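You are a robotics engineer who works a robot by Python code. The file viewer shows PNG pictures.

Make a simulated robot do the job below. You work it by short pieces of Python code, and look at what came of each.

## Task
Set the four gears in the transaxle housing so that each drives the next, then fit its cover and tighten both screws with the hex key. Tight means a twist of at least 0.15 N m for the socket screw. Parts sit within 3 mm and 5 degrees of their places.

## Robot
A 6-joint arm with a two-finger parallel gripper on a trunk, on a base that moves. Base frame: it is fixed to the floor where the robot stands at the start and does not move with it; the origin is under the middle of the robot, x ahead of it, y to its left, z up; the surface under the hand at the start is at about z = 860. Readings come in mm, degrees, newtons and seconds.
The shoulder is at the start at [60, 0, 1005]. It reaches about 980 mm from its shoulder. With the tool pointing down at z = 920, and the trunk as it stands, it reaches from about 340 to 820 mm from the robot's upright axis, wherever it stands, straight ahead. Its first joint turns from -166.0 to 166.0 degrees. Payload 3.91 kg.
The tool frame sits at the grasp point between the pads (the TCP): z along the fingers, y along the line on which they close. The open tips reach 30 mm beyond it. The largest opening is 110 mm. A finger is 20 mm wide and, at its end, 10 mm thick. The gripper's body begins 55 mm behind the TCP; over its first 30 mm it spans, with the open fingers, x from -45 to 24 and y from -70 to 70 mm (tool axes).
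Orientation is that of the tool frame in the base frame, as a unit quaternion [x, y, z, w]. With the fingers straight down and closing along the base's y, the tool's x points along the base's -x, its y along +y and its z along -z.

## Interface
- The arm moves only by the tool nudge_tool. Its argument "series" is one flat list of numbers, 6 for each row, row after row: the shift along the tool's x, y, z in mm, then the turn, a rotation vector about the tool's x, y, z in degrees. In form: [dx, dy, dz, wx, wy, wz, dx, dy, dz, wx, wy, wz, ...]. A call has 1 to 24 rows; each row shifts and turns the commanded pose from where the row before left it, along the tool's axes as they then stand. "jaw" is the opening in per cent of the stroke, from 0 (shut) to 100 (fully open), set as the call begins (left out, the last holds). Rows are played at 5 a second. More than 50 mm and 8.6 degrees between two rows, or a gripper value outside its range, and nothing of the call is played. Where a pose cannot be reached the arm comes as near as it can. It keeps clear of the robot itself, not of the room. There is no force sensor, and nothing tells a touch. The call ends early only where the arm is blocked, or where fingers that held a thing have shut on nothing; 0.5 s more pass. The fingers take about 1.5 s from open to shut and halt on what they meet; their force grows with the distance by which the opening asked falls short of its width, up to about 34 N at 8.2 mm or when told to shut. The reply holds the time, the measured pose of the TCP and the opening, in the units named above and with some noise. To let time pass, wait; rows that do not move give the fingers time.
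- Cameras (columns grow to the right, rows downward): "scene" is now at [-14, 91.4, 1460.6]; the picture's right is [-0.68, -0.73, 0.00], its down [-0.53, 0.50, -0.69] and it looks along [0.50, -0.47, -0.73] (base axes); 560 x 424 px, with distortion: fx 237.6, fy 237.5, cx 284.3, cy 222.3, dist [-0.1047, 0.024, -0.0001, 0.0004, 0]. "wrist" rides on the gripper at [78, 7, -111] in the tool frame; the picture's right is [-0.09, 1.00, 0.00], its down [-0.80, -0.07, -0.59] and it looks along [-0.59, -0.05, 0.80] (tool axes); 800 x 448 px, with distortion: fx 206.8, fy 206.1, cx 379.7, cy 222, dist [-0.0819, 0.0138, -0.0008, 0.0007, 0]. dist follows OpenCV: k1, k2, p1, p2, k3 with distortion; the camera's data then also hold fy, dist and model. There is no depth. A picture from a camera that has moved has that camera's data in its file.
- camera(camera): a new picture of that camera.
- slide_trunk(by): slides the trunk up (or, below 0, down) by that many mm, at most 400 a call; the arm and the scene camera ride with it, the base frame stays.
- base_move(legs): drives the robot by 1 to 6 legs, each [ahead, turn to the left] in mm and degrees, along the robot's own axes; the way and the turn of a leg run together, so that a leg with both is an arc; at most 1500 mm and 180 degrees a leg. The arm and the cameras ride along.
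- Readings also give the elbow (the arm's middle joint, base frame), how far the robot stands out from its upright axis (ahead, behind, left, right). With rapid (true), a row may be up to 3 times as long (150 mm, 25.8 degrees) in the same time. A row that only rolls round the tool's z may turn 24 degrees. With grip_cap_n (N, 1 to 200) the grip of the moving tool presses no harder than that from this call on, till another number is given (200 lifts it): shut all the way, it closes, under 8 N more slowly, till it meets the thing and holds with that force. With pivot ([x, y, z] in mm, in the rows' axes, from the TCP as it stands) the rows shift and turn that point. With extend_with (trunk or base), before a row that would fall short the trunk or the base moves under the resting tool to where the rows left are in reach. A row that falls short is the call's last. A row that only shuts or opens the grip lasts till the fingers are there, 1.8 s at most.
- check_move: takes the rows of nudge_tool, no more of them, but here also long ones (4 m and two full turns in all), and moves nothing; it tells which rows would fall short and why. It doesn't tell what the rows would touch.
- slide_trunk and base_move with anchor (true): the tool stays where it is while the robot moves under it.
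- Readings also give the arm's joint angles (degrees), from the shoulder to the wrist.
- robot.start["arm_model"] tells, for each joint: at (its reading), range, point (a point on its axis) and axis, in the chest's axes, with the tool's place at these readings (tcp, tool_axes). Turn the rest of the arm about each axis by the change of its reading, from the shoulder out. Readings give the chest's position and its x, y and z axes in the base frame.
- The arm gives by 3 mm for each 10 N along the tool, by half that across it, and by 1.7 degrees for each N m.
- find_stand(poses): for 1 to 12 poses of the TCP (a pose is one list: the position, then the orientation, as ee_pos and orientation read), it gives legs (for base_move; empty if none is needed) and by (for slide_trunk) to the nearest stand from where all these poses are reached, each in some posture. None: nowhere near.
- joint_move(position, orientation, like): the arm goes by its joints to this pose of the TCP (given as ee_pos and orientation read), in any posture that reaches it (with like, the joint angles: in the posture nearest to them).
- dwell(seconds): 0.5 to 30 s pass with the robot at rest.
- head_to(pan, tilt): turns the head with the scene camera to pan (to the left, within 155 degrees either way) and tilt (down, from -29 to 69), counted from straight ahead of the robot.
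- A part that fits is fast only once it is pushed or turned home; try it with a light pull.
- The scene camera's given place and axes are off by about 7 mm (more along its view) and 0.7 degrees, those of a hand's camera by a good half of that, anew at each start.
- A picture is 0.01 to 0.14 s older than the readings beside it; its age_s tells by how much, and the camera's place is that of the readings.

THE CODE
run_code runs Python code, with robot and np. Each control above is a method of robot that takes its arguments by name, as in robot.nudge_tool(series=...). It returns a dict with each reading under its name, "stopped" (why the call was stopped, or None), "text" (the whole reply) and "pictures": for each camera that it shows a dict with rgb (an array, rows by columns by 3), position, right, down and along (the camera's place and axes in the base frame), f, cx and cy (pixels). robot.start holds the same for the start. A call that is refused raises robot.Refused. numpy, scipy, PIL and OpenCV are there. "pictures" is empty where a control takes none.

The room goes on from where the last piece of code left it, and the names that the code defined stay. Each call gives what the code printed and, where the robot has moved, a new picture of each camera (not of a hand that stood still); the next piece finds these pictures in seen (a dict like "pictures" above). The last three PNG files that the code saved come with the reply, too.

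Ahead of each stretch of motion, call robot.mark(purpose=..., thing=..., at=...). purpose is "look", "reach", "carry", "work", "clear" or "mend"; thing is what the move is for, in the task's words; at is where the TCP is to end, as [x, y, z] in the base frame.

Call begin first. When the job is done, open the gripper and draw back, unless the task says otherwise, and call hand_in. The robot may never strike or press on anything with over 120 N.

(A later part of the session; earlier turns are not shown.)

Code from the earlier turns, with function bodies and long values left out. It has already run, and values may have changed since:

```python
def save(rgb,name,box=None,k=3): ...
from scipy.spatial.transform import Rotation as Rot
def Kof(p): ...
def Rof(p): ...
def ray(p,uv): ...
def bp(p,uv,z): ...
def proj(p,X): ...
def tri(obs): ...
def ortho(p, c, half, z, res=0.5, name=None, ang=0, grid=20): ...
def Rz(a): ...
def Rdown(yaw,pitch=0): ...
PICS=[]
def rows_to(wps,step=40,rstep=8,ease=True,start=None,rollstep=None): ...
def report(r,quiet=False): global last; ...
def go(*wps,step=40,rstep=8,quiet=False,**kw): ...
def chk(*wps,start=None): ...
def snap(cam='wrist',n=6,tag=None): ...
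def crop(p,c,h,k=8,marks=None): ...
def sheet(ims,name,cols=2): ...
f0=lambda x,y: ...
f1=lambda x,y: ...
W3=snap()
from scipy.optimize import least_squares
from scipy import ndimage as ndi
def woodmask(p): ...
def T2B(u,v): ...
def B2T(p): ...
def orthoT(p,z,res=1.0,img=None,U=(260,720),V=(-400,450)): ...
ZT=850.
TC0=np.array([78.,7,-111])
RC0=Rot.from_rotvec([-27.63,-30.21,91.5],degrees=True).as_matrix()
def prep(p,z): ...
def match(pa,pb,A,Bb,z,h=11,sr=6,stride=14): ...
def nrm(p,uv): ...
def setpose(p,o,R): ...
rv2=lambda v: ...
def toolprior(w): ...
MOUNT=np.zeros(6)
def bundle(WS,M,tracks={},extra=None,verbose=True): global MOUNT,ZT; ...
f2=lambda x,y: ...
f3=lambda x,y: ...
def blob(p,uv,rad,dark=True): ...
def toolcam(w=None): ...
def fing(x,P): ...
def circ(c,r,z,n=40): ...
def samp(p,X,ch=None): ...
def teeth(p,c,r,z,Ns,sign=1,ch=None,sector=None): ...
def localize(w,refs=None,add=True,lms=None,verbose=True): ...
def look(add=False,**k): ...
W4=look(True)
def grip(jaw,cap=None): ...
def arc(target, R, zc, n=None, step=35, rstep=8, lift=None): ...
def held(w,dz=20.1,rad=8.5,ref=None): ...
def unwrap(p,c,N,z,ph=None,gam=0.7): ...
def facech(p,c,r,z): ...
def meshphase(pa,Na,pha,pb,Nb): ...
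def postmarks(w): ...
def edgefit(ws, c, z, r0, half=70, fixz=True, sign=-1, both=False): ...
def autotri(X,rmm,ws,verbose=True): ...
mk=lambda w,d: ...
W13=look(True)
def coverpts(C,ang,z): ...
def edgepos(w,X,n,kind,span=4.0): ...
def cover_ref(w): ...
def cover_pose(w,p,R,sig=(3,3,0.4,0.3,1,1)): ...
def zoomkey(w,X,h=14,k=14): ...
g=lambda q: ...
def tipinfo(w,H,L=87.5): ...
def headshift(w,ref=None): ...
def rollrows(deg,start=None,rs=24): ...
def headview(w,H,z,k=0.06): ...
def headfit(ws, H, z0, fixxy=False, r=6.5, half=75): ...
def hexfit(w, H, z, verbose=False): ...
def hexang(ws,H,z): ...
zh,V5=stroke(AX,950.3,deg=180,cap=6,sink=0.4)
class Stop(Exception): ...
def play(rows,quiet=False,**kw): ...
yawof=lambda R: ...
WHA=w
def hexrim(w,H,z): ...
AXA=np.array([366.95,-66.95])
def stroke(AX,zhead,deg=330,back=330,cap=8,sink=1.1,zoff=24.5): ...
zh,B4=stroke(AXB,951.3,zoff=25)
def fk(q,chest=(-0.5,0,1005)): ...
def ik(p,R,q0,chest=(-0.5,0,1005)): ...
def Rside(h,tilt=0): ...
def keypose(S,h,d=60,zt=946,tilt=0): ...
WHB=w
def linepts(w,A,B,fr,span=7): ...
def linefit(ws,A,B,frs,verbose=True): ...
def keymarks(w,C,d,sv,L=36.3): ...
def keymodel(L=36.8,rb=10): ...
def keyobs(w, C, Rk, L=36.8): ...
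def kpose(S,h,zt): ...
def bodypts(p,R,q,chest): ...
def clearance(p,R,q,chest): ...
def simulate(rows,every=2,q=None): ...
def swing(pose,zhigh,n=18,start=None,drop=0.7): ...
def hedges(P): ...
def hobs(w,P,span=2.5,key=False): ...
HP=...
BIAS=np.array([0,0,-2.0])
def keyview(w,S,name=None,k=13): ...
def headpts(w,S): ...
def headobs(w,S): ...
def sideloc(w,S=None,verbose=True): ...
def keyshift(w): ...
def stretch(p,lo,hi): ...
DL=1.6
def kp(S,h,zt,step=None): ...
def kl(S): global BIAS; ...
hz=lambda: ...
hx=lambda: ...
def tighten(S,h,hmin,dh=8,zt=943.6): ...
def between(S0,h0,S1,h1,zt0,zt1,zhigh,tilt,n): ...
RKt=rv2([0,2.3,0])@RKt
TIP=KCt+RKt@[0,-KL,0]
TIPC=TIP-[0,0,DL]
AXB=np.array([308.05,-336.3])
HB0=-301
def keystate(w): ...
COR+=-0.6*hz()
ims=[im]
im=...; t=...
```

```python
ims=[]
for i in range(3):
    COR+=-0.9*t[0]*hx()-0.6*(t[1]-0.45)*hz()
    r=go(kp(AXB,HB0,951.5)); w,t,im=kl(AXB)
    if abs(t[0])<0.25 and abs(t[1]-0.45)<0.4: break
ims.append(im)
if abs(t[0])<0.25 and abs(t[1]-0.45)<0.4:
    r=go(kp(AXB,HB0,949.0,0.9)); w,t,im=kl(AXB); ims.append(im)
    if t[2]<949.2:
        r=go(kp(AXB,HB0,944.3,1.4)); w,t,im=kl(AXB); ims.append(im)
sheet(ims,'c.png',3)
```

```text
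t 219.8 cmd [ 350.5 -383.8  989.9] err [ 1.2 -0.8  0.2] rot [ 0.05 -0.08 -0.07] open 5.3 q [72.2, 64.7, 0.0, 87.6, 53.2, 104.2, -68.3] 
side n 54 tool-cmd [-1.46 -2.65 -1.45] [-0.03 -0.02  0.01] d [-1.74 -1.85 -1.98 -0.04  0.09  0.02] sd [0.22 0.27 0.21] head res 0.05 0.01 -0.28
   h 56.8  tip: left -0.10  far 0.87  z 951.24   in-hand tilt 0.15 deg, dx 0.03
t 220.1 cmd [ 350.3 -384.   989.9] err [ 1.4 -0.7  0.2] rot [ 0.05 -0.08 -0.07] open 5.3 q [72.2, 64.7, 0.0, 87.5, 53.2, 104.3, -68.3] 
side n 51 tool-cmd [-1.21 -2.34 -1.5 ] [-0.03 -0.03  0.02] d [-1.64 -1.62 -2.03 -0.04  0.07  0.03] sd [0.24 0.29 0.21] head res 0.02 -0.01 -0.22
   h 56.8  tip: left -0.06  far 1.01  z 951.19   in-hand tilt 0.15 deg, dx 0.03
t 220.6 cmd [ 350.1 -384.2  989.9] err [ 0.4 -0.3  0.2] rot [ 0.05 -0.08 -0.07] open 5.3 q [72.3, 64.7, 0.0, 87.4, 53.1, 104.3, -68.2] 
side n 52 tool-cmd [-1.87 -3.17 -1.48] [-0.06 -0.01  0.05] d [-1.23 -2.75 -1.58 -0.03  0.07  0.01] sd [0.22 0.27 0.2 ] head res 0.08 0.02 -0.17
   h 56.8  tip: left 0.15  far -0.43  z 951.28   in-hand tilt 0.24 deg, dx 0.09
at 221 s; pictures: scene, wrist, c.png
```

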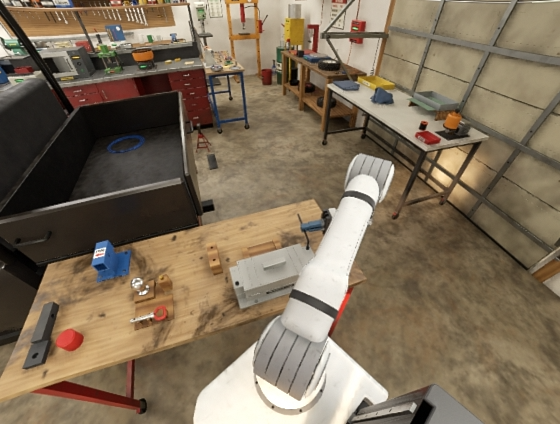

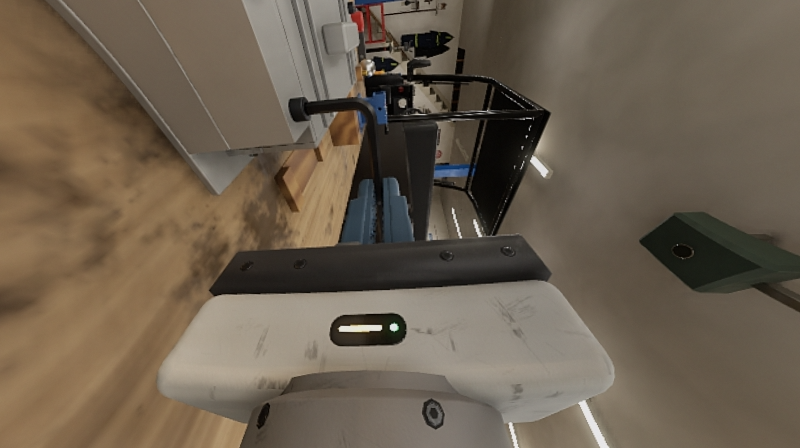

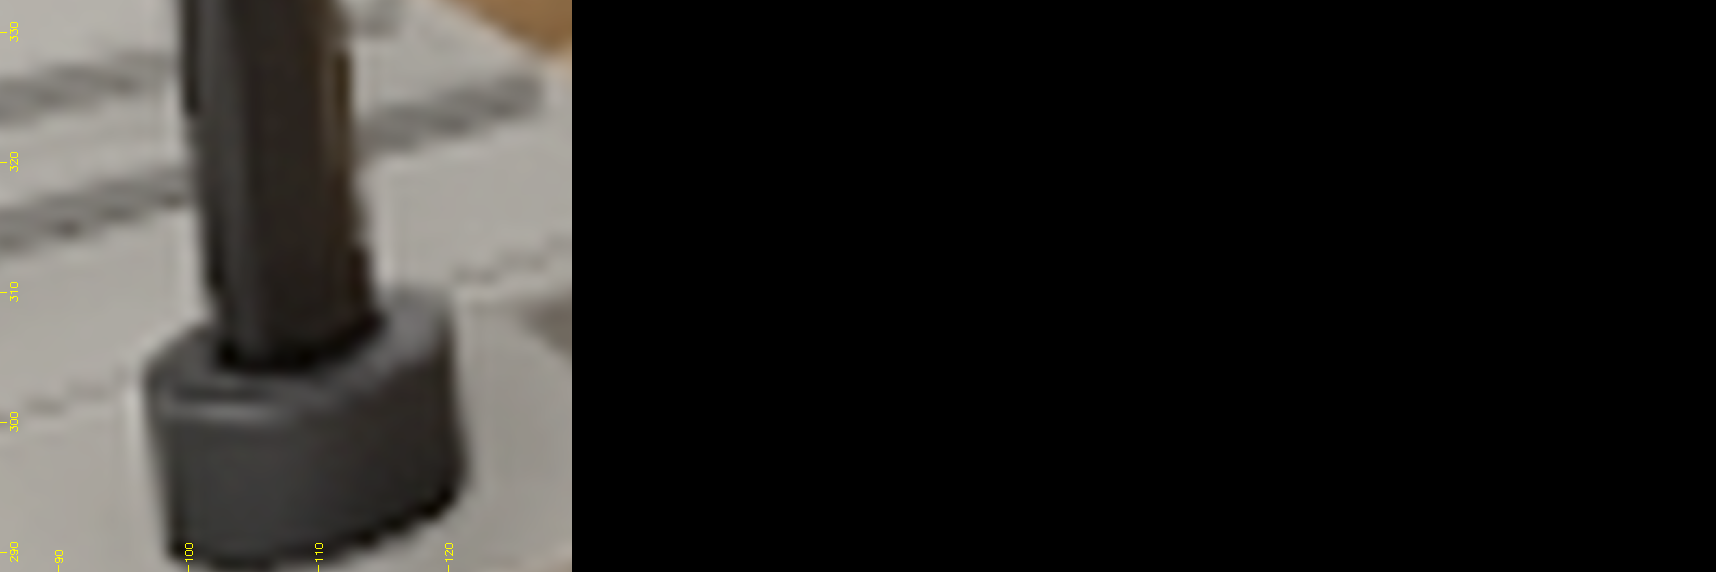

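```python
ims=[]; C0=COR.copy(); hv=hz(); wps=[]
for dz,df in ((950.7,0.15),(949.9,0.3),(949.3,0.45)):
    COR=C0+df*hv; wps.append(kp(AXB,HB0,dz))
r=go(*wps); w,t,im=kl(AXB); ims.append(im); h=HB0
if t[2]>949.4:
    wps=[]; C0=COR.copy(); sg=np.clip(0.55-t[1],-0.8,0.8)*1.3
    for i in range(1,5):
        COR=C0+(sg*hv-t[0]*hx())*i/4; wps.append(kp(AXB,HB0-1.2*i,949.2))
    h=HB0-4.8; r=go(*wps); w,t,im=kl(AXB); ims.append(im)
sheet(ims,'c.png',3)
```

```text
t 221.4 cmd [ 350.3 -383.8  987.7] err [-1.   0.   1.7] rot [0.2  0.13 0.18] open 5.3 q [72.3, 64.9, 0.0, 87.3, 53.1, 104.4, -68.0] 
side n 50 tool-cmd [-2.91 -3.52 -0.21] [0.17 0.17 0.09] d [-1.62 -2.85 -1.44 -0.02  0.08 -0.01] sd [0.2  0.24 0.2 ] head res 0.13 -0.02 -0.0
   h 56.9  tip: left 1.12  far -0.82  z 950.83   in-hand tilt 0.37 deg, dx 0.17
t 222.5 cmd [ 347.5 -386.9  987.6] err [-0.5 -1.1  0.6] rot [ 0.39 -0.23  0.37] open 5.3 q [73.6, 64.3, 0.0, 89.6, 55.9, 102.5, -68.5] 
side n 52 tool-cmd [-2.4  -2.3  -0.99] [ 0.38 -0.14  0.43] d [-0.95 -1.1  -1.87 -0.01  0.04 -0.01] sd [0.27 0.29 0.21] head res -0.06 -0.09 0.11
   h 52.4  tip: left 0.48  far 1.39  z 950.28   in-hand tilt 0.68 deg, dx 0.37
at 223 s; pictures: scene, wrist, c.png
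```

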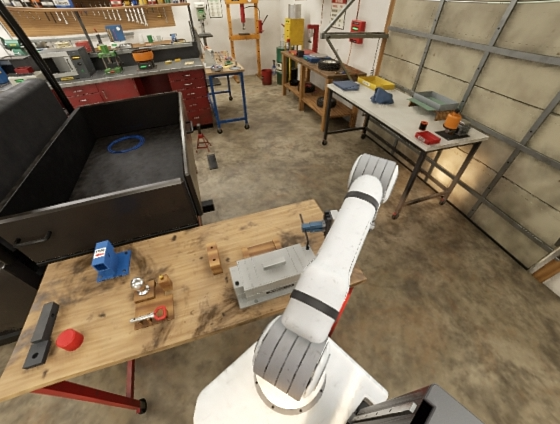

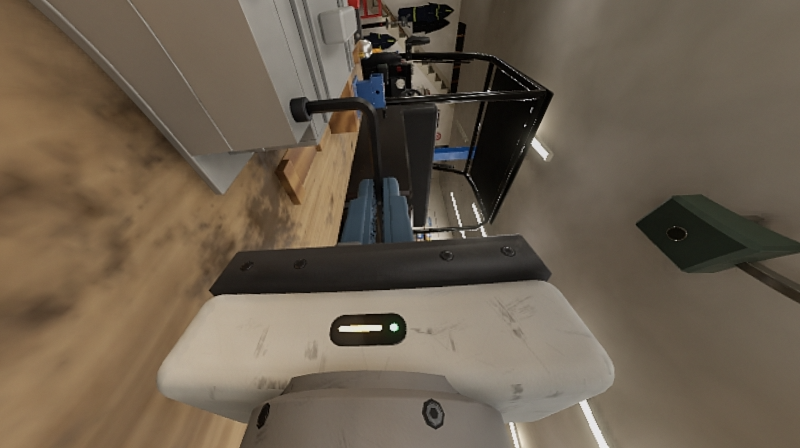

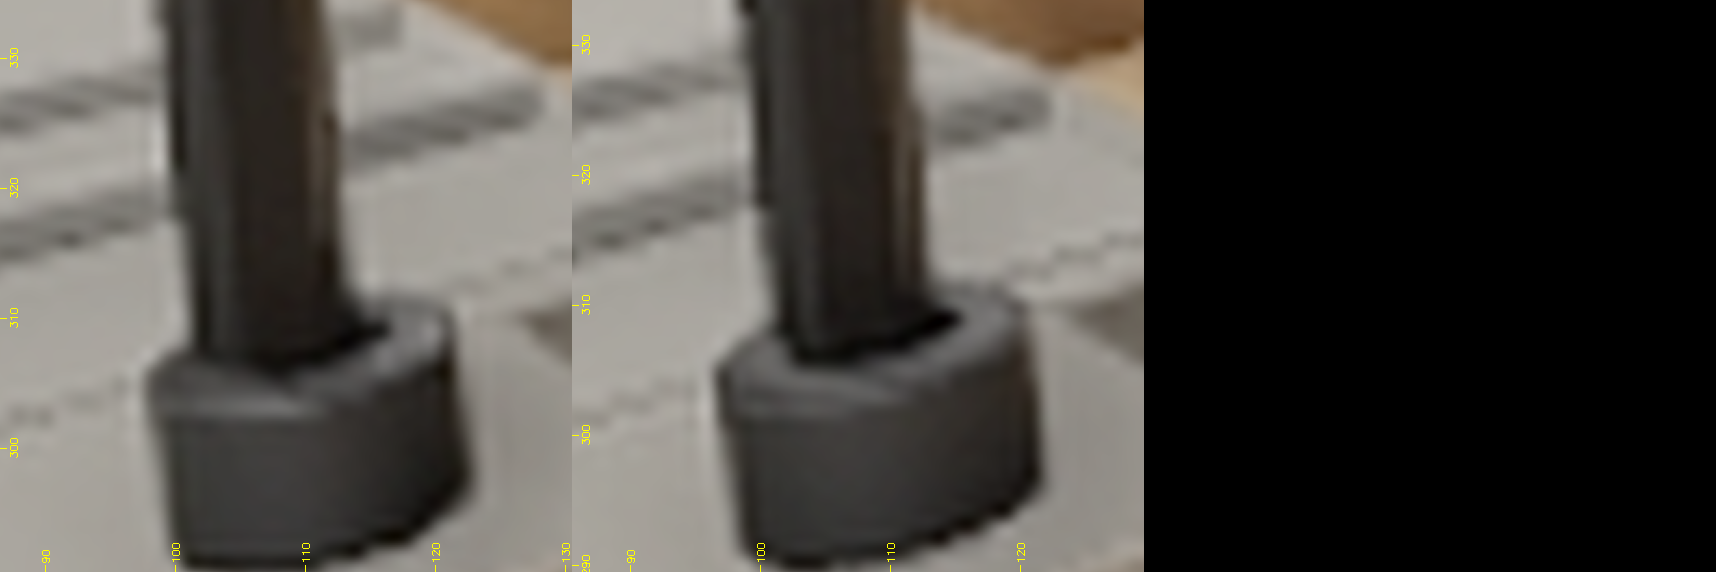

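```python
ims=[]
for i in range(5):
    COR+=-np.clip(0.9*t[0],-.5,.5)*hx()-0.5*hz()*np.sign(t[1]-0.2)
    r=go(kp(AXB,h,949.2)); w,t,im=kl(AXB); ims.append(im)
    if t[2]<949.5 or t[1]<-0.2: break
sheet(ims,'c.png',3)
```

```text
t 222.9 cmd [ 347.6 -387.5  987.6] err [-0.5 -0.5  0.5] rot [ 0.44 -0.08  0.36] open 5.3 q [73.6, 64.3, 0.0, 89.6, 55.9, 102.5, -68.4] 
side n 54 tool-cmd [-2.39 -1.72 -1.11] [ 0.42 -0.03  0.43] d [-0.99 -1.14 -1.89 -0.    0.04 -0.02] sd [0.26 0.28 0.21] head res -0.05 -0.08 0.08
   h 52.4  tip: left 0.49  far 1.34  z 950.31   in-hand tilt 0.73 deg, dx 0.40
t 223.2 cmd [ 347.6 -388.2  987.6] err [-0.5  0.1  0.5] rot [ 0.44 -0.08  0.36] open 5.3 q [73.6, 64.3, 0.0, 89.6, 55.9, 102.6, -68.4] 
side n 54 tool-cmd [-2.52 -1.25 -1.06] [ 0.45 -0.02  0.44] d [-1.08 -1.25 -1.83 -0.    0.05 -0.01] sd [0.26 0.28 0.21] head res -0.04 -0.08 0.05
   h 52.4  tip: left 0.49  far 1.13  z 950.45   in-hand tilt 0.77 deg, dx 0.43
t 223.5 cmd [ 347.6 -388.8  987.6] err [-0.5  0.7  0.5] rot [ 0.44 -0.08  0.36] open 5.3 q [73.6, 64.3, 0.0, 89.5, 55.9, 102.6, -68.4] 
side n 53 tool-cmd [-2.75 -0.78 -0.95] [ 0.44 -0.01  0.44] d [-1.27 -1.45 -1.72 -0.01  0.05 -0.02] sd [0.25 0.27 0.21] head res -0.06 -0.09 0.05
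   h 52.4  tip: left 0.52  far 0.86  z 950.55   in-hand tilt 0.77 deg, dx 0.43
t 224.1 cmd [ 347.7 -389.5  987.6] err [0.2 0.1 0.1] rot [0.16 0.35 0.03] open 5.3 q [73.7, 64.2, 0.0, 89.5, 56.1, 102.2, -68.1] 
side n 50 tool-cmd [-2.76 -2.18 -0.68] [0.18 0.35 0.03] d [-2.1  -1.61 -0.96 -0.    0.05 -0.02] sd [0.22 0.23 0.2 ] head res -0.0 -0.02 -0.03
   h 52.0  tip: left -0.82  far -0.58  z 950.86   in-hand tilt 0.82 deg, dx 0.46
at 224 s; pictures: scene, wrist, c.png
```

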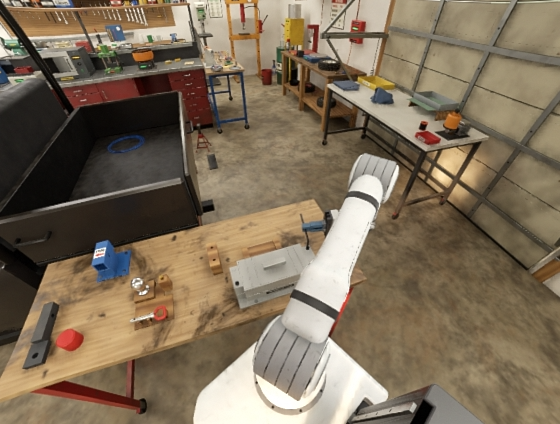

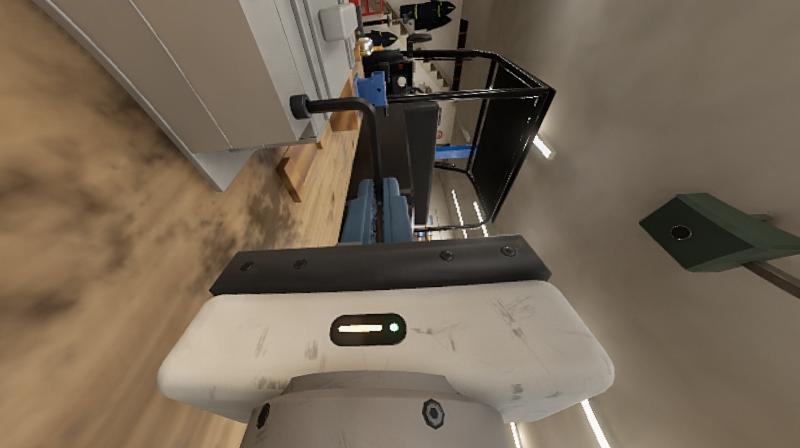

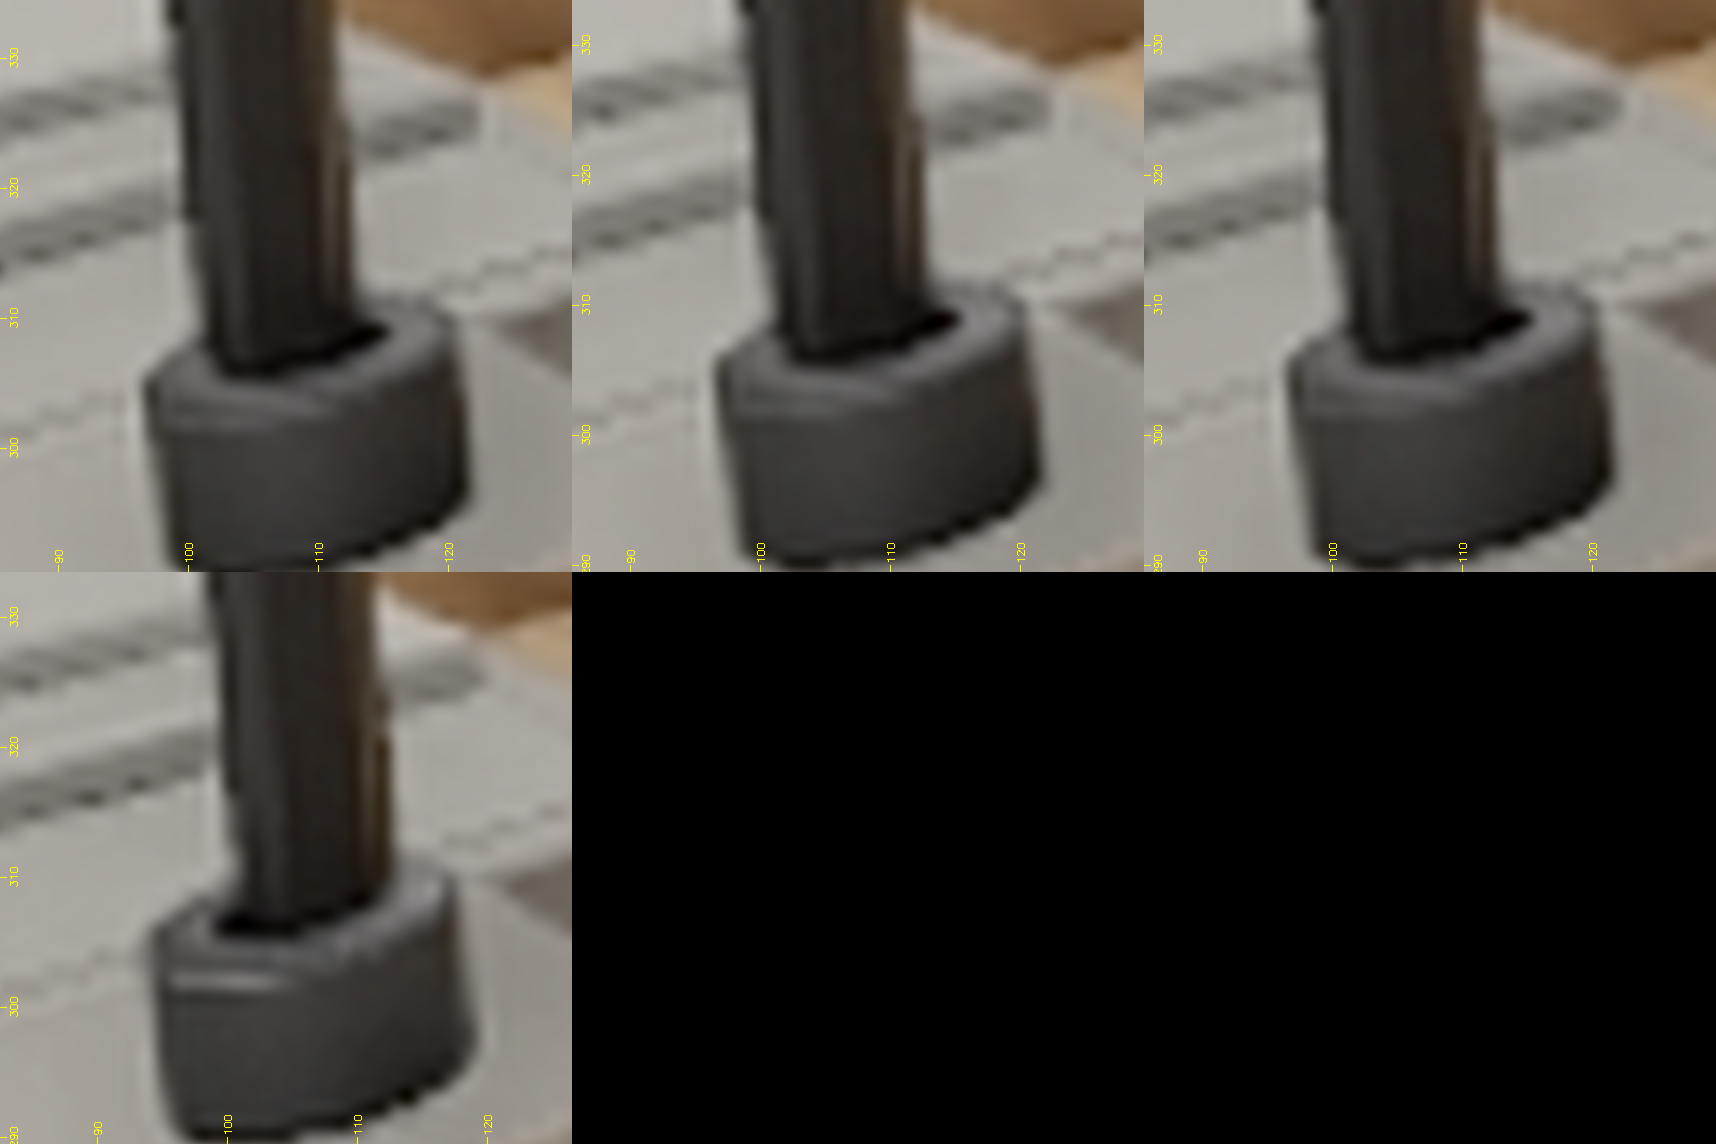

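```python
SIDE=[p for p in PICS if p['cam']=='wrist' and 'er' in p]
SB=[p for p in SIDE if p['cp'][1]<-300]; SA=[p for p in SIDE if p['cp'][1]>-300]
X,_=hedges(HP); o=hobs(w,HP,1.3,True)
sheet([np.rot90(crop(g(w),(225,120),120,5,proj(w,X[o[0]])))],'e.png',1)
REFB=[WHB,B4[3],B4[0],W13]; REFA=[W3,W4,V5[3],WHA]
sheet([ortho(q,T2B(440,-230),110,ZT,0.4,grid=0) for q in (w,WHB,B4[0])],'o.png',3)
```

```text
at 224 s; pictures: e.png, o.png
```

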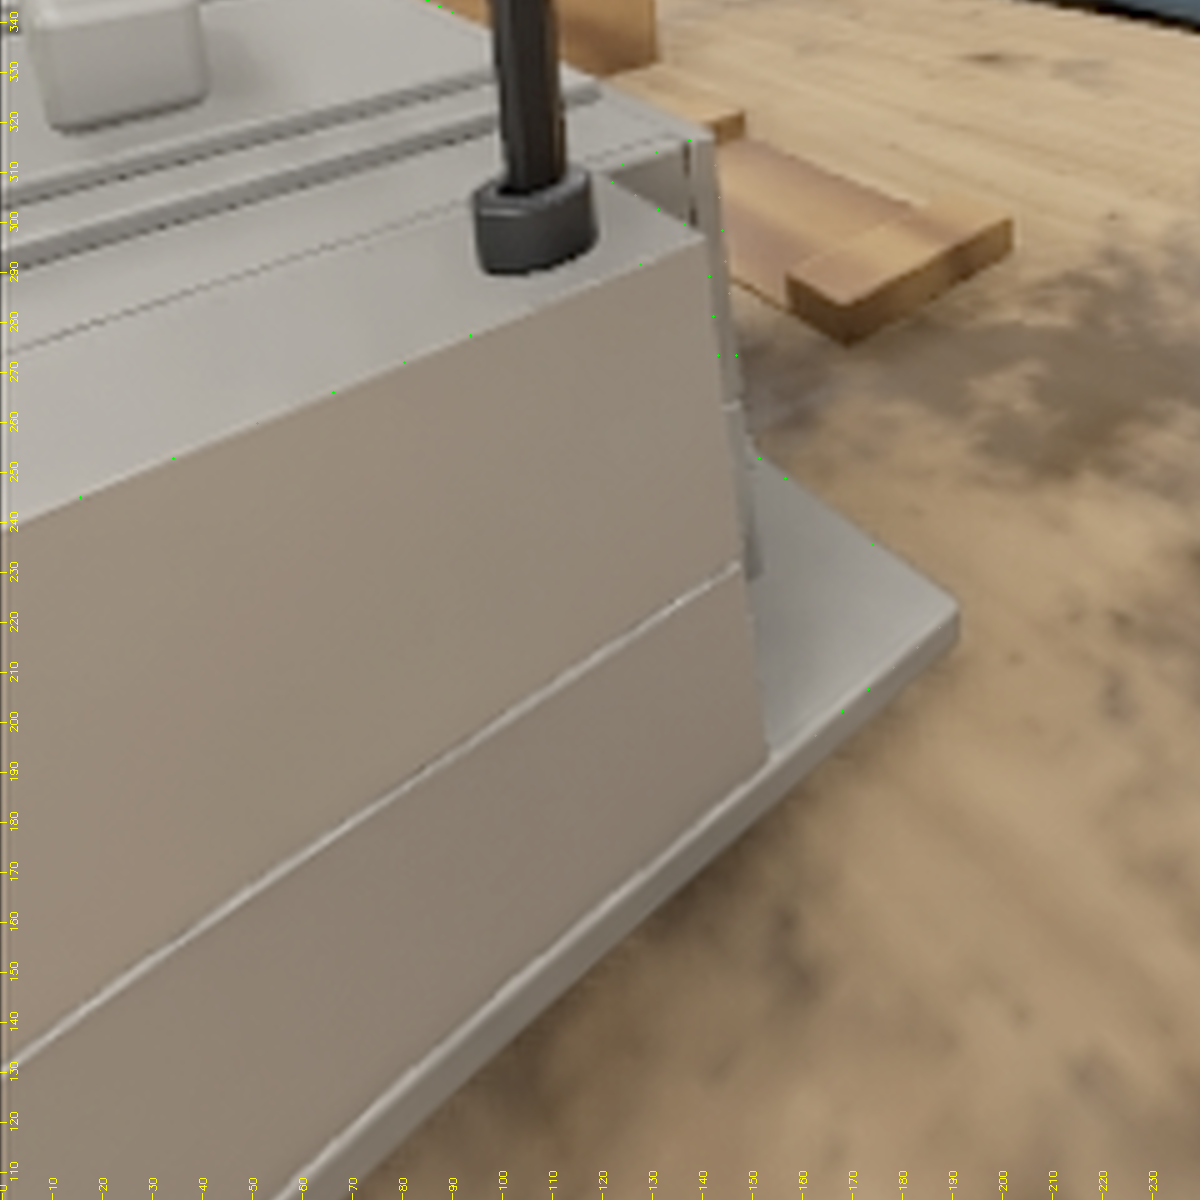

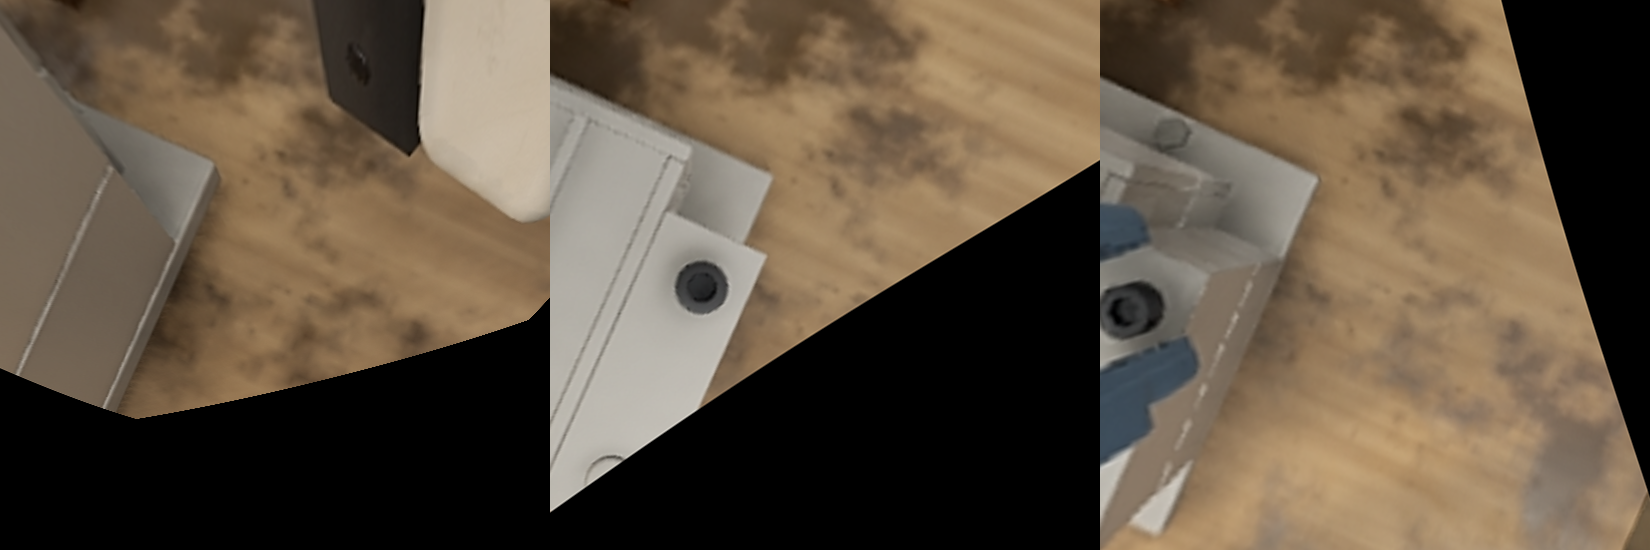

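```python
HC2=(AXA+AXB)/2; print(HC2,HP[:2])
def endlines(sg):
    R=Rz(HP[2]); L=[]
    for b in np.linspace(-38,38,26):
        L.append(('s',np.r_[HP[:2],0]+R@[sg*147.83,b,941.86],R[:,1])); L.append(('r',np.r_[HP[:2],0]+R@[sg*147.6,b,ZS],R[:,1])); L.append(('r',np.r_[HP[:2],0]+R@[sg*147.6,b,ZF],R[:,1]))
    return L
ZS,ZF=897.6,863.6
def endobs(w,sg,span):
    G=ndi.spline_filter(w['rgb'].astype(float)@[.3,.59,.11]); out=[]; t=np.arange(-span-1,span+1.01,0.05)
    for n,(k,X,D) in enumerate(endlines(sg)):
        uv=proj(w,X)
        if not(8<uv[0]<790 and 8<uv[1]<440): continue
        tg=proj(w,X+D)-uv; tg/=np.linalg.norm(tg); nn=np.array([-tg[1],tg[0]]); nn*=np.sign(nn[0])
        v=np.mean([ndi.map_coordinates(G,(uv+e*tg+t[:,None]*nn).T[::-1],prefilter=False) for e in np.arange(-2.5,2.6,.5)],0); v=ndi.gaussian_filter1d(v,8)
        i=(v if k=='r' else np.gradient(v)).argmax()
        if 10<i<len(t)-11: out.append((X,uv+t[i]*nn,nn,n%3))
    return [np.array(x) for x in zip(*out)]
def sideloc2(w,S,verbose=True):
    global BIAS
    BIAS=-DL*w['cR'][:,2]+[0,0,-2]; sideloc(w,S,False); sg=1 if S[1]>-200 else -1
    p,R=toolprior(w); tc=TC0+MOUNT[:3]; Rc=rv2(MOUNT[3:])@RC0; d=np.r_[w['tp']-p,Rot.from_matrix(w['tR']@R.T).as_rotvec(degrees=True)]
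    def put(d):
        Rt=rv2(d[3:])@R; pt=p+d[:3]; setpose(w,pt+Rt@tc,Rt@Rc); w['tp'],w['tR']=pt,Rt
    for span in(2.5,1.5):
        o=endobs(w,sg,span); hd=headobs(w,S); XX,UU,NN=[np.vstack([o[i],hd[i][:8]]) for i in range(3)]; wt=np.r_[np.ones(len(o[0])),[2]*8]
        def f(d):
            put(d); e=((proj(w,XX)-UU)*NN).sum(1)/0.3
            return np.r_[wt*np.sign(e)*np.sqrt(2*np.log1p(e*e/2)),(d[:3]-BIAS)/3.0,d[3:]/0.04]
        so=least_squares(f,d); d=so.x; put(d)
    e=((proj(w,XX)-UU)*NN).sum(1)[:-8]; w['er']=Rot.from_matrix(w['tR']@w['cR'].T).as_rotvec(degrees=True)
    tilt,dx=keystate(w); tip=w['tp']+w['tR']@(TIP+[dx,0.25+tilt*61.7,0]); q=tip-np.r_[S[:2],0]; t=np.array([q[:2]@w['tR'][:2,0],q[:2]@w['tR'][:2,2],tip[2]])
    if verbose: print('h %.1f left %.2f far %.2f z %.2f tilt %.2f | lag %.2f give %.2f'%(np.degrees(np.arctan2(w['tR'][1,2],w['tR'][0,2])),*t,np.degrees(tilt),w['er'][2],(w['tp']-w['cp'])[:2]@w['cR'][:2,2]),'res',[round(np.median(e[o[3]==k]),2) for k in range(3)],len(e))
    return t
for q in SA: sideloc2(q,AXA)
print()
for q in SB: sideloc2(q,AXB)
```

```text
[ 337.5   -201.625] [ 337.97592381 -201.79551539]
h -84.9 left 1.02 far -5.95 z 958.09 tilt 0.46 | lag -0.02 give -3.37 res [-0.06, 0.13, -1.54] 59
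h -84.9 left 0.18 far -4.75 z 953.31 tilt 0.46 | lag -0.02 give -3.25 res [-0.03, 0.06, -1.67] 52
h -84.9 left 0.16 far -4.83 z 953.28 tilt 0.42 | lag -0.03 give -3.58 res [-0.04, 0.08, -1.7] 52
h -84.9 left 0.70 far -4.03 z 951.31 tilt 0.86 | lag 0.01 give -2.92 res [0.02, -0.01, -1.82] 48
h -90.8 left 0.86 far -4.29 z 951.29 tilt 1.12 | lag 0.06 give -3.01 res [0.06, -0.06, nan] 41
h -96.9 left 1.03 far -3.57 z 951.13 tilt 1.17 | lag -0.02 give -2.28 res [0.04, 0.0, nan] 40
h -102.8 left 1.41 far -3.93 z 951.24 tilt 1.17 | lag 0.05 give -2.68 res [0.04, 0.03, -1.7] 45
h -108.8 left 1.44 far -4.47 z 951.35 tilt 1.08 | lag 0.07 give -3.16 res [-0.02, 0.15, -1.64] 52
h -103.2 left 1.20 far -5.12 z 951.41 tilt 0.86 | lag -0.30 give -4.06 res [0.04, 0.06, -1.6] 47
h -102.6 left 0.53 far -3.25 z 952.53 tilt 0.46 | lag 0.25 give -2.66 res [-0.07, 0.11, -1.65] 51
h -103.0 left 0.47 far -3.37 z 949.20 tilt 0.68 | lag -0.08 give -3.27 res [-0.01, 0.07, -1.67] 48
h -103.0 left 0.52 far -3.30 z 946.67 tilt 0.90 | lag -0.08 give -3.18 res [-0.05, 0.06, -1.72] 48
h -110.9 left 0.69 far -5.16 z 947.55 tilt 1.04 | lag -0.02 give -5.02 res [-0.02, 1.04, -0.13] 58
h -118.4 left 0.61 far -4.44 z 947.31 tilt 0.86 | lag 0.54 give -4.08 res [-0.05, 1.02, -0.1] 55
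h -122.7 left 0.31 far -1.91 z 946.34 tilt 0.24 | lag 0.16 give -2.07 res [-0.02, 0.17, -1.27] 49
h -125.2 left 0.24 far -1.22 z 946.10 tilt 0.20 | lag 0.21 give -1.18 res [-0.05, 0.1, -1.43] 53
h -120.0 left 0.28 far -1.44 z 947.65 tilt 0.11 | lag -0.13 give -2.20 res [-0.06, 0.18, -1.44] 51
h -120.1 left 0.60 far -1.84 z 956.42 tilt 0.02 | lag -0.20 give -2.74 res [-0.06, 0.17, -1.48] 52

h 56.9 left 0.14 far -1.34 z 957.48 tilt 0.11 | lag 0.15 give -4.66 res [-0.1, 0.26, -1.13] 61
h 56.8 left 1.12 far -0.91 z 951.88 tilt 0.11 | lag 0.05 give -5.74 res [-0.11, 1.15, -0.09] 62
h 56.9 left -0.00 far 0.41 z 951.04 tilt 0.11 | lag 0.08 give -4.23 res [-0.1, 0.22, -1.44] 60
h 56.9 left -0.18 far 0.53 z 950.73 tilt 0.46 | lag 0.05 give -3.95 res [-0.1, 0.18, -1.5] 60
h 56.8 left -0.39 far -0.28 z 950.82 tilt 0.29 | lag 0.06 give -4.06 res [-0.04, 0.06, -1.49] 53
h 56.8 left -0.84 far 0.10 z 950.93 tilt 0.20 | lag -0.00 give -3.75 res [-0.13, 0.17, -1.54] 55
h 56.8 left -0.06 far 0.31 z 951.81 tilt 0.15 | lag -0.01 give -3.64 res [-0.1, 0.21, -1.4] 60
h 56.8 left 0.03 far 0.30 z 951.78 tilt 0.15 | lag 0.01 give -3.38 res [-0.04, 0.19, -1.42] 57
h 56.9 left 0.33 far -2.29 z 952.49 tilt 0.24 | lag 0.07 give -5.55 res [-0.13, 1.08, -0.11] 61
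h 56.9 left 1.25 far -2.17 z 951.79 tilt 0.37 | lag 0.12 give -5.88 res [-0.1, 1.1, -0.1] 62
h 52.4 left 0.55 far 0.67 z 950.81 tilt 0.68 | lag 0.45 give -3.99 res [-0.05, 0.19, -1.41] 61
h 52.5 left 0.55 far 0.66 z 950.85 tilt 0.73 | lag 0.46 give -3.48 res [-0.05, 0.22, -1.42] 60
h 52.5 left 0.53 far 0.59 z 950.92 tilt 0.77 | lag 0.45 give -3.06 res [-0.1, 0.35, -1.35] 61
h 52.5 left 0.54 far 0.57 z 950.92 tilt 0.77 | lag 0.46 give -2.58 res [-0.06, 0.27, -1.36] 61
h 52.1 left -0.74 far -1.68 z 951.63 tilt 0.82 | lag 0.07 give -4.48 res [-0.11, 1.14, -0.15] 61
at 224 s; pictures: none, as the robot has not moved
```

```python
ZS,ZF=897.6,862.0
for it in range(5):
    fs=[];rs=[]
    for q,S,f0_ in ((SA[16],AXA,0),(SA[15],AXA,0),(SA[11],AXA,-2.5)):
        t=sideloc2(q,S,False); o=endobs(q,1,1.5); e=((proj(q,o[0])-o[1])*o[2]).sum(1); fs.append(t[1]-f0_); rs.append([np.median(e[o[3]==k]) for k in range(3)])
    rs=np.nanmean(rs,0); print(round(ZS,2),round(ZF,2),np.round(fs,2),rs.round(2))
    f=np.mean(fs); ZS+=f*0.33-(rs[1]-0.6*rs[2]-0.4*rs[0])/1.9; ZF+=f*0.6
print(ZS,ZF)
for q in SA: sideloc2(q,AXA)
print()
for q in SB: sideloc2(q,AXB)
```

```text
897.6 862.0 [-1.19 -1.   -0.53] [-0.01  0.01  0.05]
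897.31 861.46 [-1.8  -1.72 -1.24] [ 0.02 -0.02  0.06]
896.82 860.5 [-3.13 -3.02 -0.19] [ 0.02 -0.47 -0.27]
896.29 859.24 [-2.15 -4.15 -1.89] [ 0.08 -0.93 -0.27]
895.81 857.6 [-0.22  0.74 -0.58] [-0.01  1.05   nan]
nan 857.5859868108955
h -84.9 left 1.08 far -6.46 z 958.34 tilt 0.46 | lag -0.00 give -3.86 res [0.01, nan, nan] 21
h -84.9 left 0.16 far -4.44 z 953.15 tilt 0.46 | lag -0.02 give -2.94 res [-0.0, nan, nan] 20
h -84.9 left 0.13 far -4.53 z 953.10 tilt 0.42 | lag -0.02 give -3.28 res [-0.0, nan, nan] 20
h -84.9 left 0.53 far -2.22 z 950.44 tilt 0.86 | lag 0.01 give -1.12 res [0.02, nan, -0.03] 22
h -90.8 left 0.76 far -3.27 z 950.81 tilt 1.12 | lag 0.07 give -1.98 res [-0.0, nan, nan] 19
h -96.9 left 0.94 far -2.57 z 950.65 tilt 1.17 | lag -0.02 give -1.27 res [0.04, nan, nan] 19
h -102.8 left 1.35 far -3.29 z 950.94 tilt 1.17 | lag 0.06 give -2.04 res [0.05, nan, nan] 19
h -108.8 left 1.34 far -3.41 z 950.84 tilt 1.08 | lag 0.09 give -2.09 res [0.02, nan, nan] 18
h -103.2 left 1.17 far -4.77 z 951.23 tilt 0.86 | lag -0.29 give -3.70 res [0.06, nan, nan] 19
h -102.6 left 0.56 far -3.49 z 952.62 tilt 0.46 | lag 0.27 give -2.88 res [-0.02, nan, nan] 18
h -103.0 left 0.44 far -3.06 z 949.05 tilt 0.68 | lag -0.07 give -2.96 res [-0.01, nan, nan] 18
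h -103.0 left 0.50 far -3.08 z 946.57 tilt 0.90 | lag -0.07 give -2.96 res [-0.01, nan, nan] 18
h -110.9 left 0.55 far -3.35 z 946.69 tilt 1.04 | lag -0.03 give -3.23 res [0.05, nan, nan] 18
h -118.4 left 0.45 far -2.64 z 946.47 tilt 0.86 | lag 0.53 give -2.30 res [0.0, nan, nan] 18
h -122.7 left 0.20 far -0.48 z 945.67 tilt 0.24 | lag 0.16 give -0.66 res [0.03, nan, nan] 18
h -125.2 left 0.13 far 0.20 z 945.44 tilt 0.20 | lag 0.22 give 0.24 res [-0.0, nan, nan] 18
h -120.0 left 0.17 far -0.22 z 947.04 tilt 0.11 | lag -0.12 give -0.98 res [-0.02, nan, nan] 18
h -120.1 left 0.83 far -4.72 z 957.99 tilt 0.02 | lag -0.19 give -5.61 res [0.02, nan, -0.05] 24

h 56.9 left 0.44 far -4.36 z 959.10 tilt 0.11 | lag 0.15 give -7.68 res [0.06, nan, -0.1] 38
h 56.8 left 1.27 far -2.52 z 952.65 tilt 0.11 | lag 0.03 give -7.38 res [0.04, nan, -0.1] 33
h 56.9 left 0.35 far -2.87 z 952.66 tilt 0.11 | lag 0.08 give -7.51 res [-0.01, nan, -0.09] 35
h 56.9 left -0.28 far 1.88 z 950.01 tilt 0.46 | lag 0.05 give -2.62 res [-0.01, nan, nan] 19
h 56.8 left -0.49 far 0.77 z 950.29 tilt 0.29 | lag 0.06 give -3.02 res [-0.04, nan, -0.08] 19
h 56.8 left -0.56 far -3.41 z 952.68 tilt 0.20 | lag 0.00 give -7.25 res [0.01, nan, -0.1] 34
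h 56.8 left 0.29 far -3.00 z 953.46 tilt 0.15 | lag 0.00 give -6.94 res [0.04, nan, -0.1] 29
h 56.8 left 0.39 far -3.13 z 953.50 tilt 0.15 | lag 0.00 give -6.81 res [0.1, nan, -0.1] 34
h 56.8 left 0.52 far -4.11 z 953.35 tilt 0.24 | lag 0.06 give -7.37 res [-0.0, nan, -0.03] 34
h 56.9 left 1.41 far -4.02 z 952.67 tilt 0.37 | lag 0.12 give -7.74 res [0.01, nan, -0.06] 37
h 52.4 left 0.82 far -2.56 z 952.38 tilt 0.68 | lag 0.45 give -7.22 res [0.04, nan, -0.1] 36
h 52.5 left 0.82 far -2.53 z 952.40 tilt 0.73 | lag 0.46 give -6.67 res [0.05, nan, -0.06] 36
h 52.5 left 0.81 far -2.41 z 952.37 tilt 0.77 | lag 0.46 give -6.06 res [0.04, nan, -0.06] 36
h 52.5 left 0.84 far -2.58 z 952.43 tilt 0.77 | lag 0.46 give -5.73 res [0.05, nan, -0.06] 38
h 52.1 left -0.58 far -3.32 z 952.40 tilt 0.82 | lag 0.06 give -6.13 res [0.0, nan, -0.06] 36
at 224 s; pictures: none, as the robot has not moved
```

```python
ZS,ZF=897.6,862.0
for q in SA[8:]: sideloc2(q,AXA)
print()
for q in SB: sideloc2(q,AXB)
```

```text
h -103.2 left 1.19 far -4.95 z 951.31 tilt 0.86 | lag -0.30 give -3.89 res [0.08, -0.03, 0.04] 45
h -102.6 left 0.49 far -2.91 z 952.31 tilt 0.46 | lag 0.26 give -2.32 res [0.02, -0.05, 0.26] 43
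h -103.0 left 0.43 far -2.99 z 948.98 tilt 0.68 | lag -0.08 give -2.90 res [0.06, -0.09, 0.9] 46
h -103.0 left 0.49 far -3.03 z 946.53 tilt 0.90 | lag -0.08 give -2.92 res [-0.0, -0.05, 0.94] 42
h -110.9 left 0.53 far -3.15 z 946.58 tilt 1.04 | lag -0.04 give -3.05 res [0.04, -0.07, 0.24] 40
h -118.4 left 0.45 far -2.65 z 946.49 tilt 0.86 | lag 0.54 give -2.30 res [-0.01, 0.04, -0.55] 37
h -122.7 left 0.29 far -1.59 z 946.18 tilt 0.24 | lag 0.17 give -1.75 res [0.01, 0.04, -0.2] 39
h -125.2 left 0.23 far -1.00 z 945.99 tilt 0.20 | lag 0.22 give -0.95 res [-0.0, 0.01, -0.45] 41
h -120.0 left 0.25 far -1.19 z 947.52 tilt 0.11 | lag -0.11 give -1.94 res [-0.03, 0.06, -0.33] 39
h -120.1 left 0.58 far -1.57 z 956.25 tilt 0.02 | lag -0.19 give -2.47 res [-0.02, 0.04, -0.27] 38

h 56.9 left 0.07 far -0.72 z 957.08 tilt 0.11 | lag 0.16 give -4.04 res [0.01, -0.02, nan] 40
h 56.8 left 0.92 far 1.04 z 950.85 tilt 0.11 | lag 0.04 give -3.82 res [-0.03, 0.06, nan] 40
h 56.9 left -0.06 far 0.88 z 950.76 tilt 0.11 | lag 0.08 give -3.78 res [-0.0, 0.0, nan] 39
h 56.9 left -0.20 far 0.97 z 950.47 tilt 0.46 | lag 0.05 give -3.52 res [-0.01, -0.01, nan] 39
h 56.9 left -0.42 far -0.03 z 950.68 tilt 0.29 | lag 0.07 give -3.81 res [0.02, -0.04, -0.07] 40
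h 56.8 left -0.86 far 0.44 z 950.74 tilt 0.20 | lag 0.01 give -3.42 res [-0.03, -0.01, 0.12] 43
h 56.8 left -0.11 far 0.80 z 951.51 tilt 0.15 | lag 0.00 give -3.15 res [-0.0, -0.0, 0.0] 42
h 56.8 left -0.03 far 0.76 z 951.51 tilt 0.15 | lag 0.01 give -2.94 res [0.05, -0.03, 0.18] 43
h 56.8 left 0.12 far -0.32 z 951.43 tilt 0.24 | lag 0.05 give -3.60 res [-0.04, 0.04, nan] 40
h 56.9 left 1.06 far -0.27 z 950.80 tilt 0.37 | lag 0.10 give -4.02 res [-0.03, 0.01, nan] 40
h 52.4 left 0.50 far 1.20 z 950.50 tilt 0.68 | lag 0.45 give -3.48 res [0.05, -0.07, 0.4] 41
h 52.5 left 0.50 far 1.18 z 950.54 tilt 0.73 | lag 0.46 give -2.97 res [0.06, -0.03, 0.44] 41
h 52.5 left 0.48 far 1.25 z 950.54 tilt 0.77 | lag 0.46 give -2.42 res [0.02, -0.05, 0.78] 42
h 52.5 left 0.49 far 1.11 z 950.61 tilt 0.77 | lag 0.46 give -2.05 res [0.05, 0.02, nan] 40
h 52.1 left -0.90 far 0.23 z 950.63 tilt 0.82 | lag 0.06 give -2.60 res [-0.05, 0.01, nan] 40
at 224 s; pictures: none, as the robot has not moved
```

```python
def kl2(S):
    w=snap(); t=sideloc2(w,S); return w,t,np.ascontiguousarray(np.rot90(crop(g(w),proj(w,np.r_[S[:2],953]),22,13)))
def kpl(S,h,zt,lean,cor):
    R0_=Rside(h); L=0.75*R0_[:,0]-0.66*R0_[:,2]; R=rv2(np.cross([0,0,1.],L)*lean)@R0_@RKt.T
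    return np.r_[S[:2],zt]-R@TIPC+cor,R
C0=COR.copy(); lx,lz=hx(),hz(); h=HB0-2; ims=[]
r=go(kpl(AXB,h-1.4,949.6,3.5,C0),kpl(AXB,h,949.0,7,C0)); w,t,im=kl2(AXB); ims.append(im)
dv=(0.2-t[0]+0.9)*lx+(-0.7-t[1]-0.8)*lz; print(dv)
r=go(*[kpl(AXB,h,948.8,7,C0+dv*f) for f in(.25,.5,.75,1)]); COR=C0+dv; w,t,im=kl2(AXB); ims.append(im)
sheet(ims,'c.png',3)
```

```text
t 225.0 cmd [ 345.5 -388.4  991. ] err [-0.2 -0.8 -0.2] rot [0.46 0.38 0.  ] open 5.3 q [73.3, 66.6, 0.0, 86.9, 55.8, 107.9, -72.9] 
h 54.7 left -0.93 far -0.91 z 950.80 tilt 1.08 | lag 0.02 give -3.76 res [-0.06, 0.0, 0.33] 40
[-1.96270382  0.7899051   0.        ]
t 226.1 cmd [ 343.5 -387.6  990.8] err [ 1.  -0.9  2.1] rot [ 0.31 -0.09  0.  ] open 5.3 q [73.4, 66.4, 0.0, 87.2, 55.7, 107.8, -73.5] 
h 54.8 left 0.17 far -0.71 z 950.57 tilt 1.04 | lag 0.02 give -3.11 res [0.0, -0.03, 0.05] 45
at 226 s; pictures: scene, wrist, c.png
```

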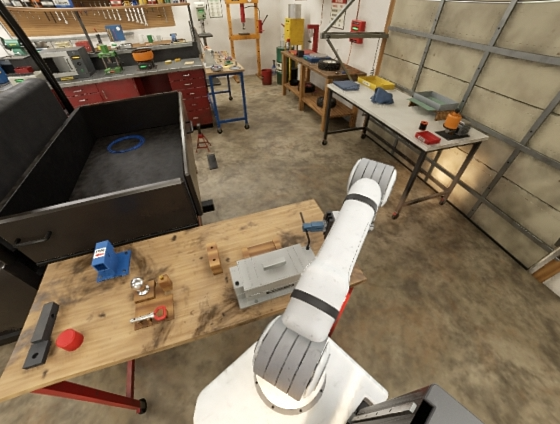

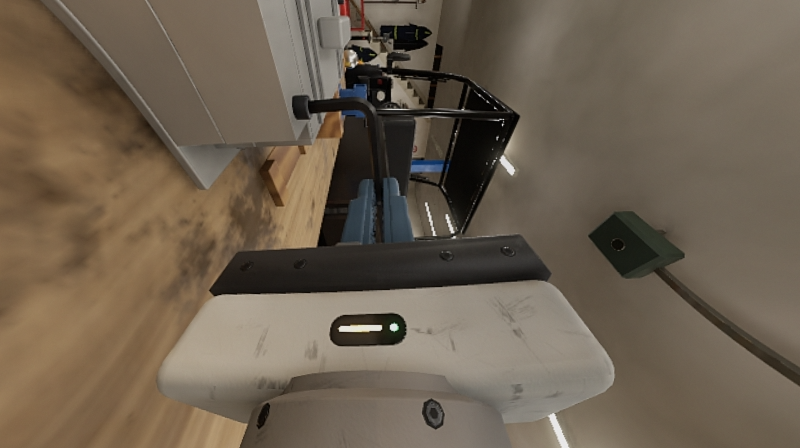

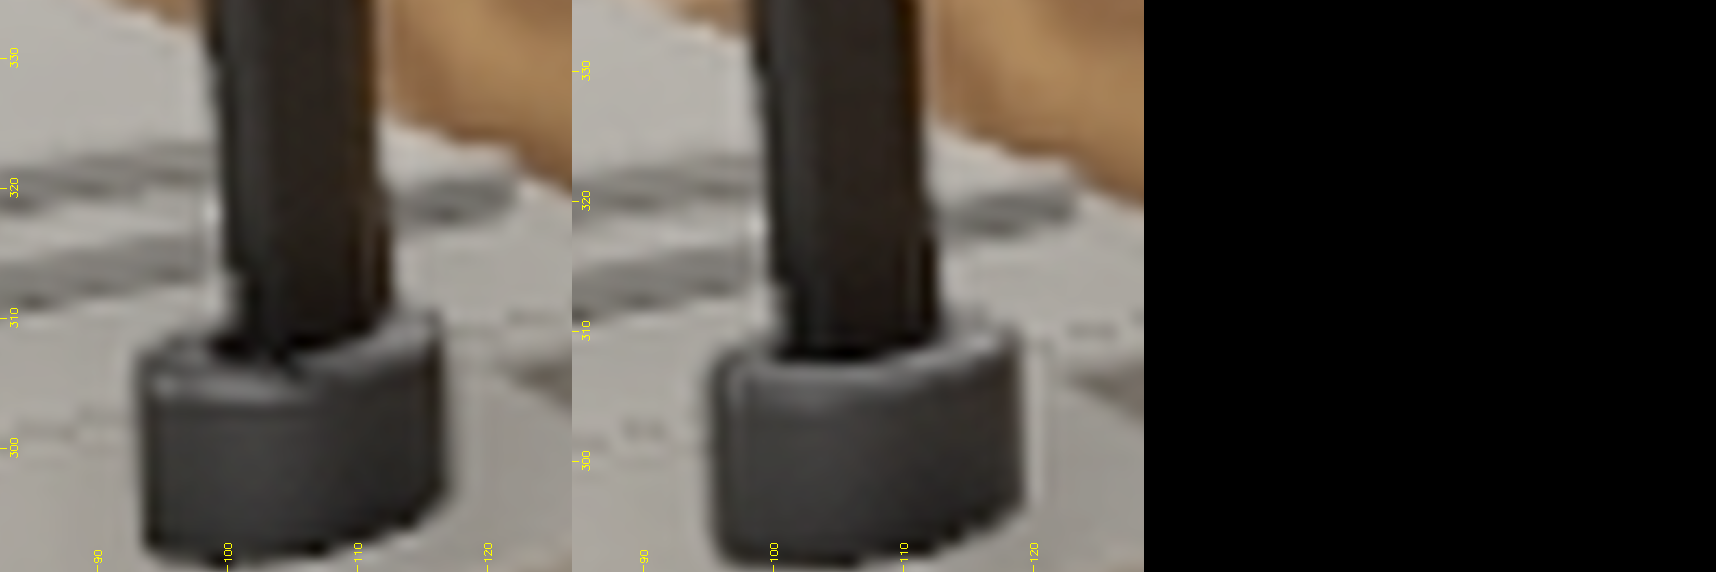

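```python
ims=[]; COR=COR-0.5*lx; lean=7
for i in range(6):
    l2=max(5,lean-1)
    r=go(kpl(AXB,h-3.5,948.6,(lean+l2)/2,COR),kpl(AXB,h-7,948.6,l2,COR)); h-=7; lean=l2; w,t,im=kl2(AXB); ims.append(im)
    if t[2]<949.5 or abs(t[0]-0.2)>1.2 or abs(t[1]+0.7)>1.5: break
    COR=COR+0.6*((0.2-t[0])*hx()+(-0.7-t[1])*hz())
sheet(ims,'c.png',3)
```

```text
t 226.9 cmd [ 338.1 -391.7  990.1] err [ 0.9 -0.1  1.1] rot [ 0.48 -0.03  0.22] open 5.3 q [75.5, 65.0, 0.0, 91.2, 59.4, 104.3, -73.6] 
h 48.0 left 0.23 far -0.80 z 950.49 tilt 0.99 | lag 0.25 give -3.14 res [0.04, -0.05, 0.34] 44
t 227.8 cmd [ 331.9 -394.9  989.6] err [ 1.3 -0.3  0.1] rot [ 0.79  0.13 -0.04] open 5.3 q [77.6, 63.5, 0.0, 95.6, 63.6, 100.7, -74.4] 
h 40.7 left 0.17 far -0.49 z 950.40 tilt 1.04 | lag 0.04 give -3.27 res [0.08, -0.03, 0.58] 43
t 228.8 cmd [ 324.4 -397.3  989.6] err [-0.4 -1.6  1.6] rot [ 0.29 -0.09  0.25] open 5.3 q [79.6, 62.0, 0.0, 100.0, 67.7, 97.7, -76.7] 
h 34.0 left 0.31 far -1.35 z 950.75 tilt 1.15 | lag 0.28 give -3.65 res [0.01, -0.05, nan] 43
t 229.6 cmd [ 317.3 -398.5  989.6] err [ 0.8 -1.2  1.5] rot [0.7 0.  0.1] open 5.4 q [81.4, 60.8, 0.0, 104.6, 72.5, 95.3, -79.2] 
h 26.8 left 0.31 far 0.81 z 950.31 tilt 1.15 | lag 0.14 give -2.14 res [0.06, -0.02, nan] 46
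at 230 s; pictures: scene, wrist, c.png
```

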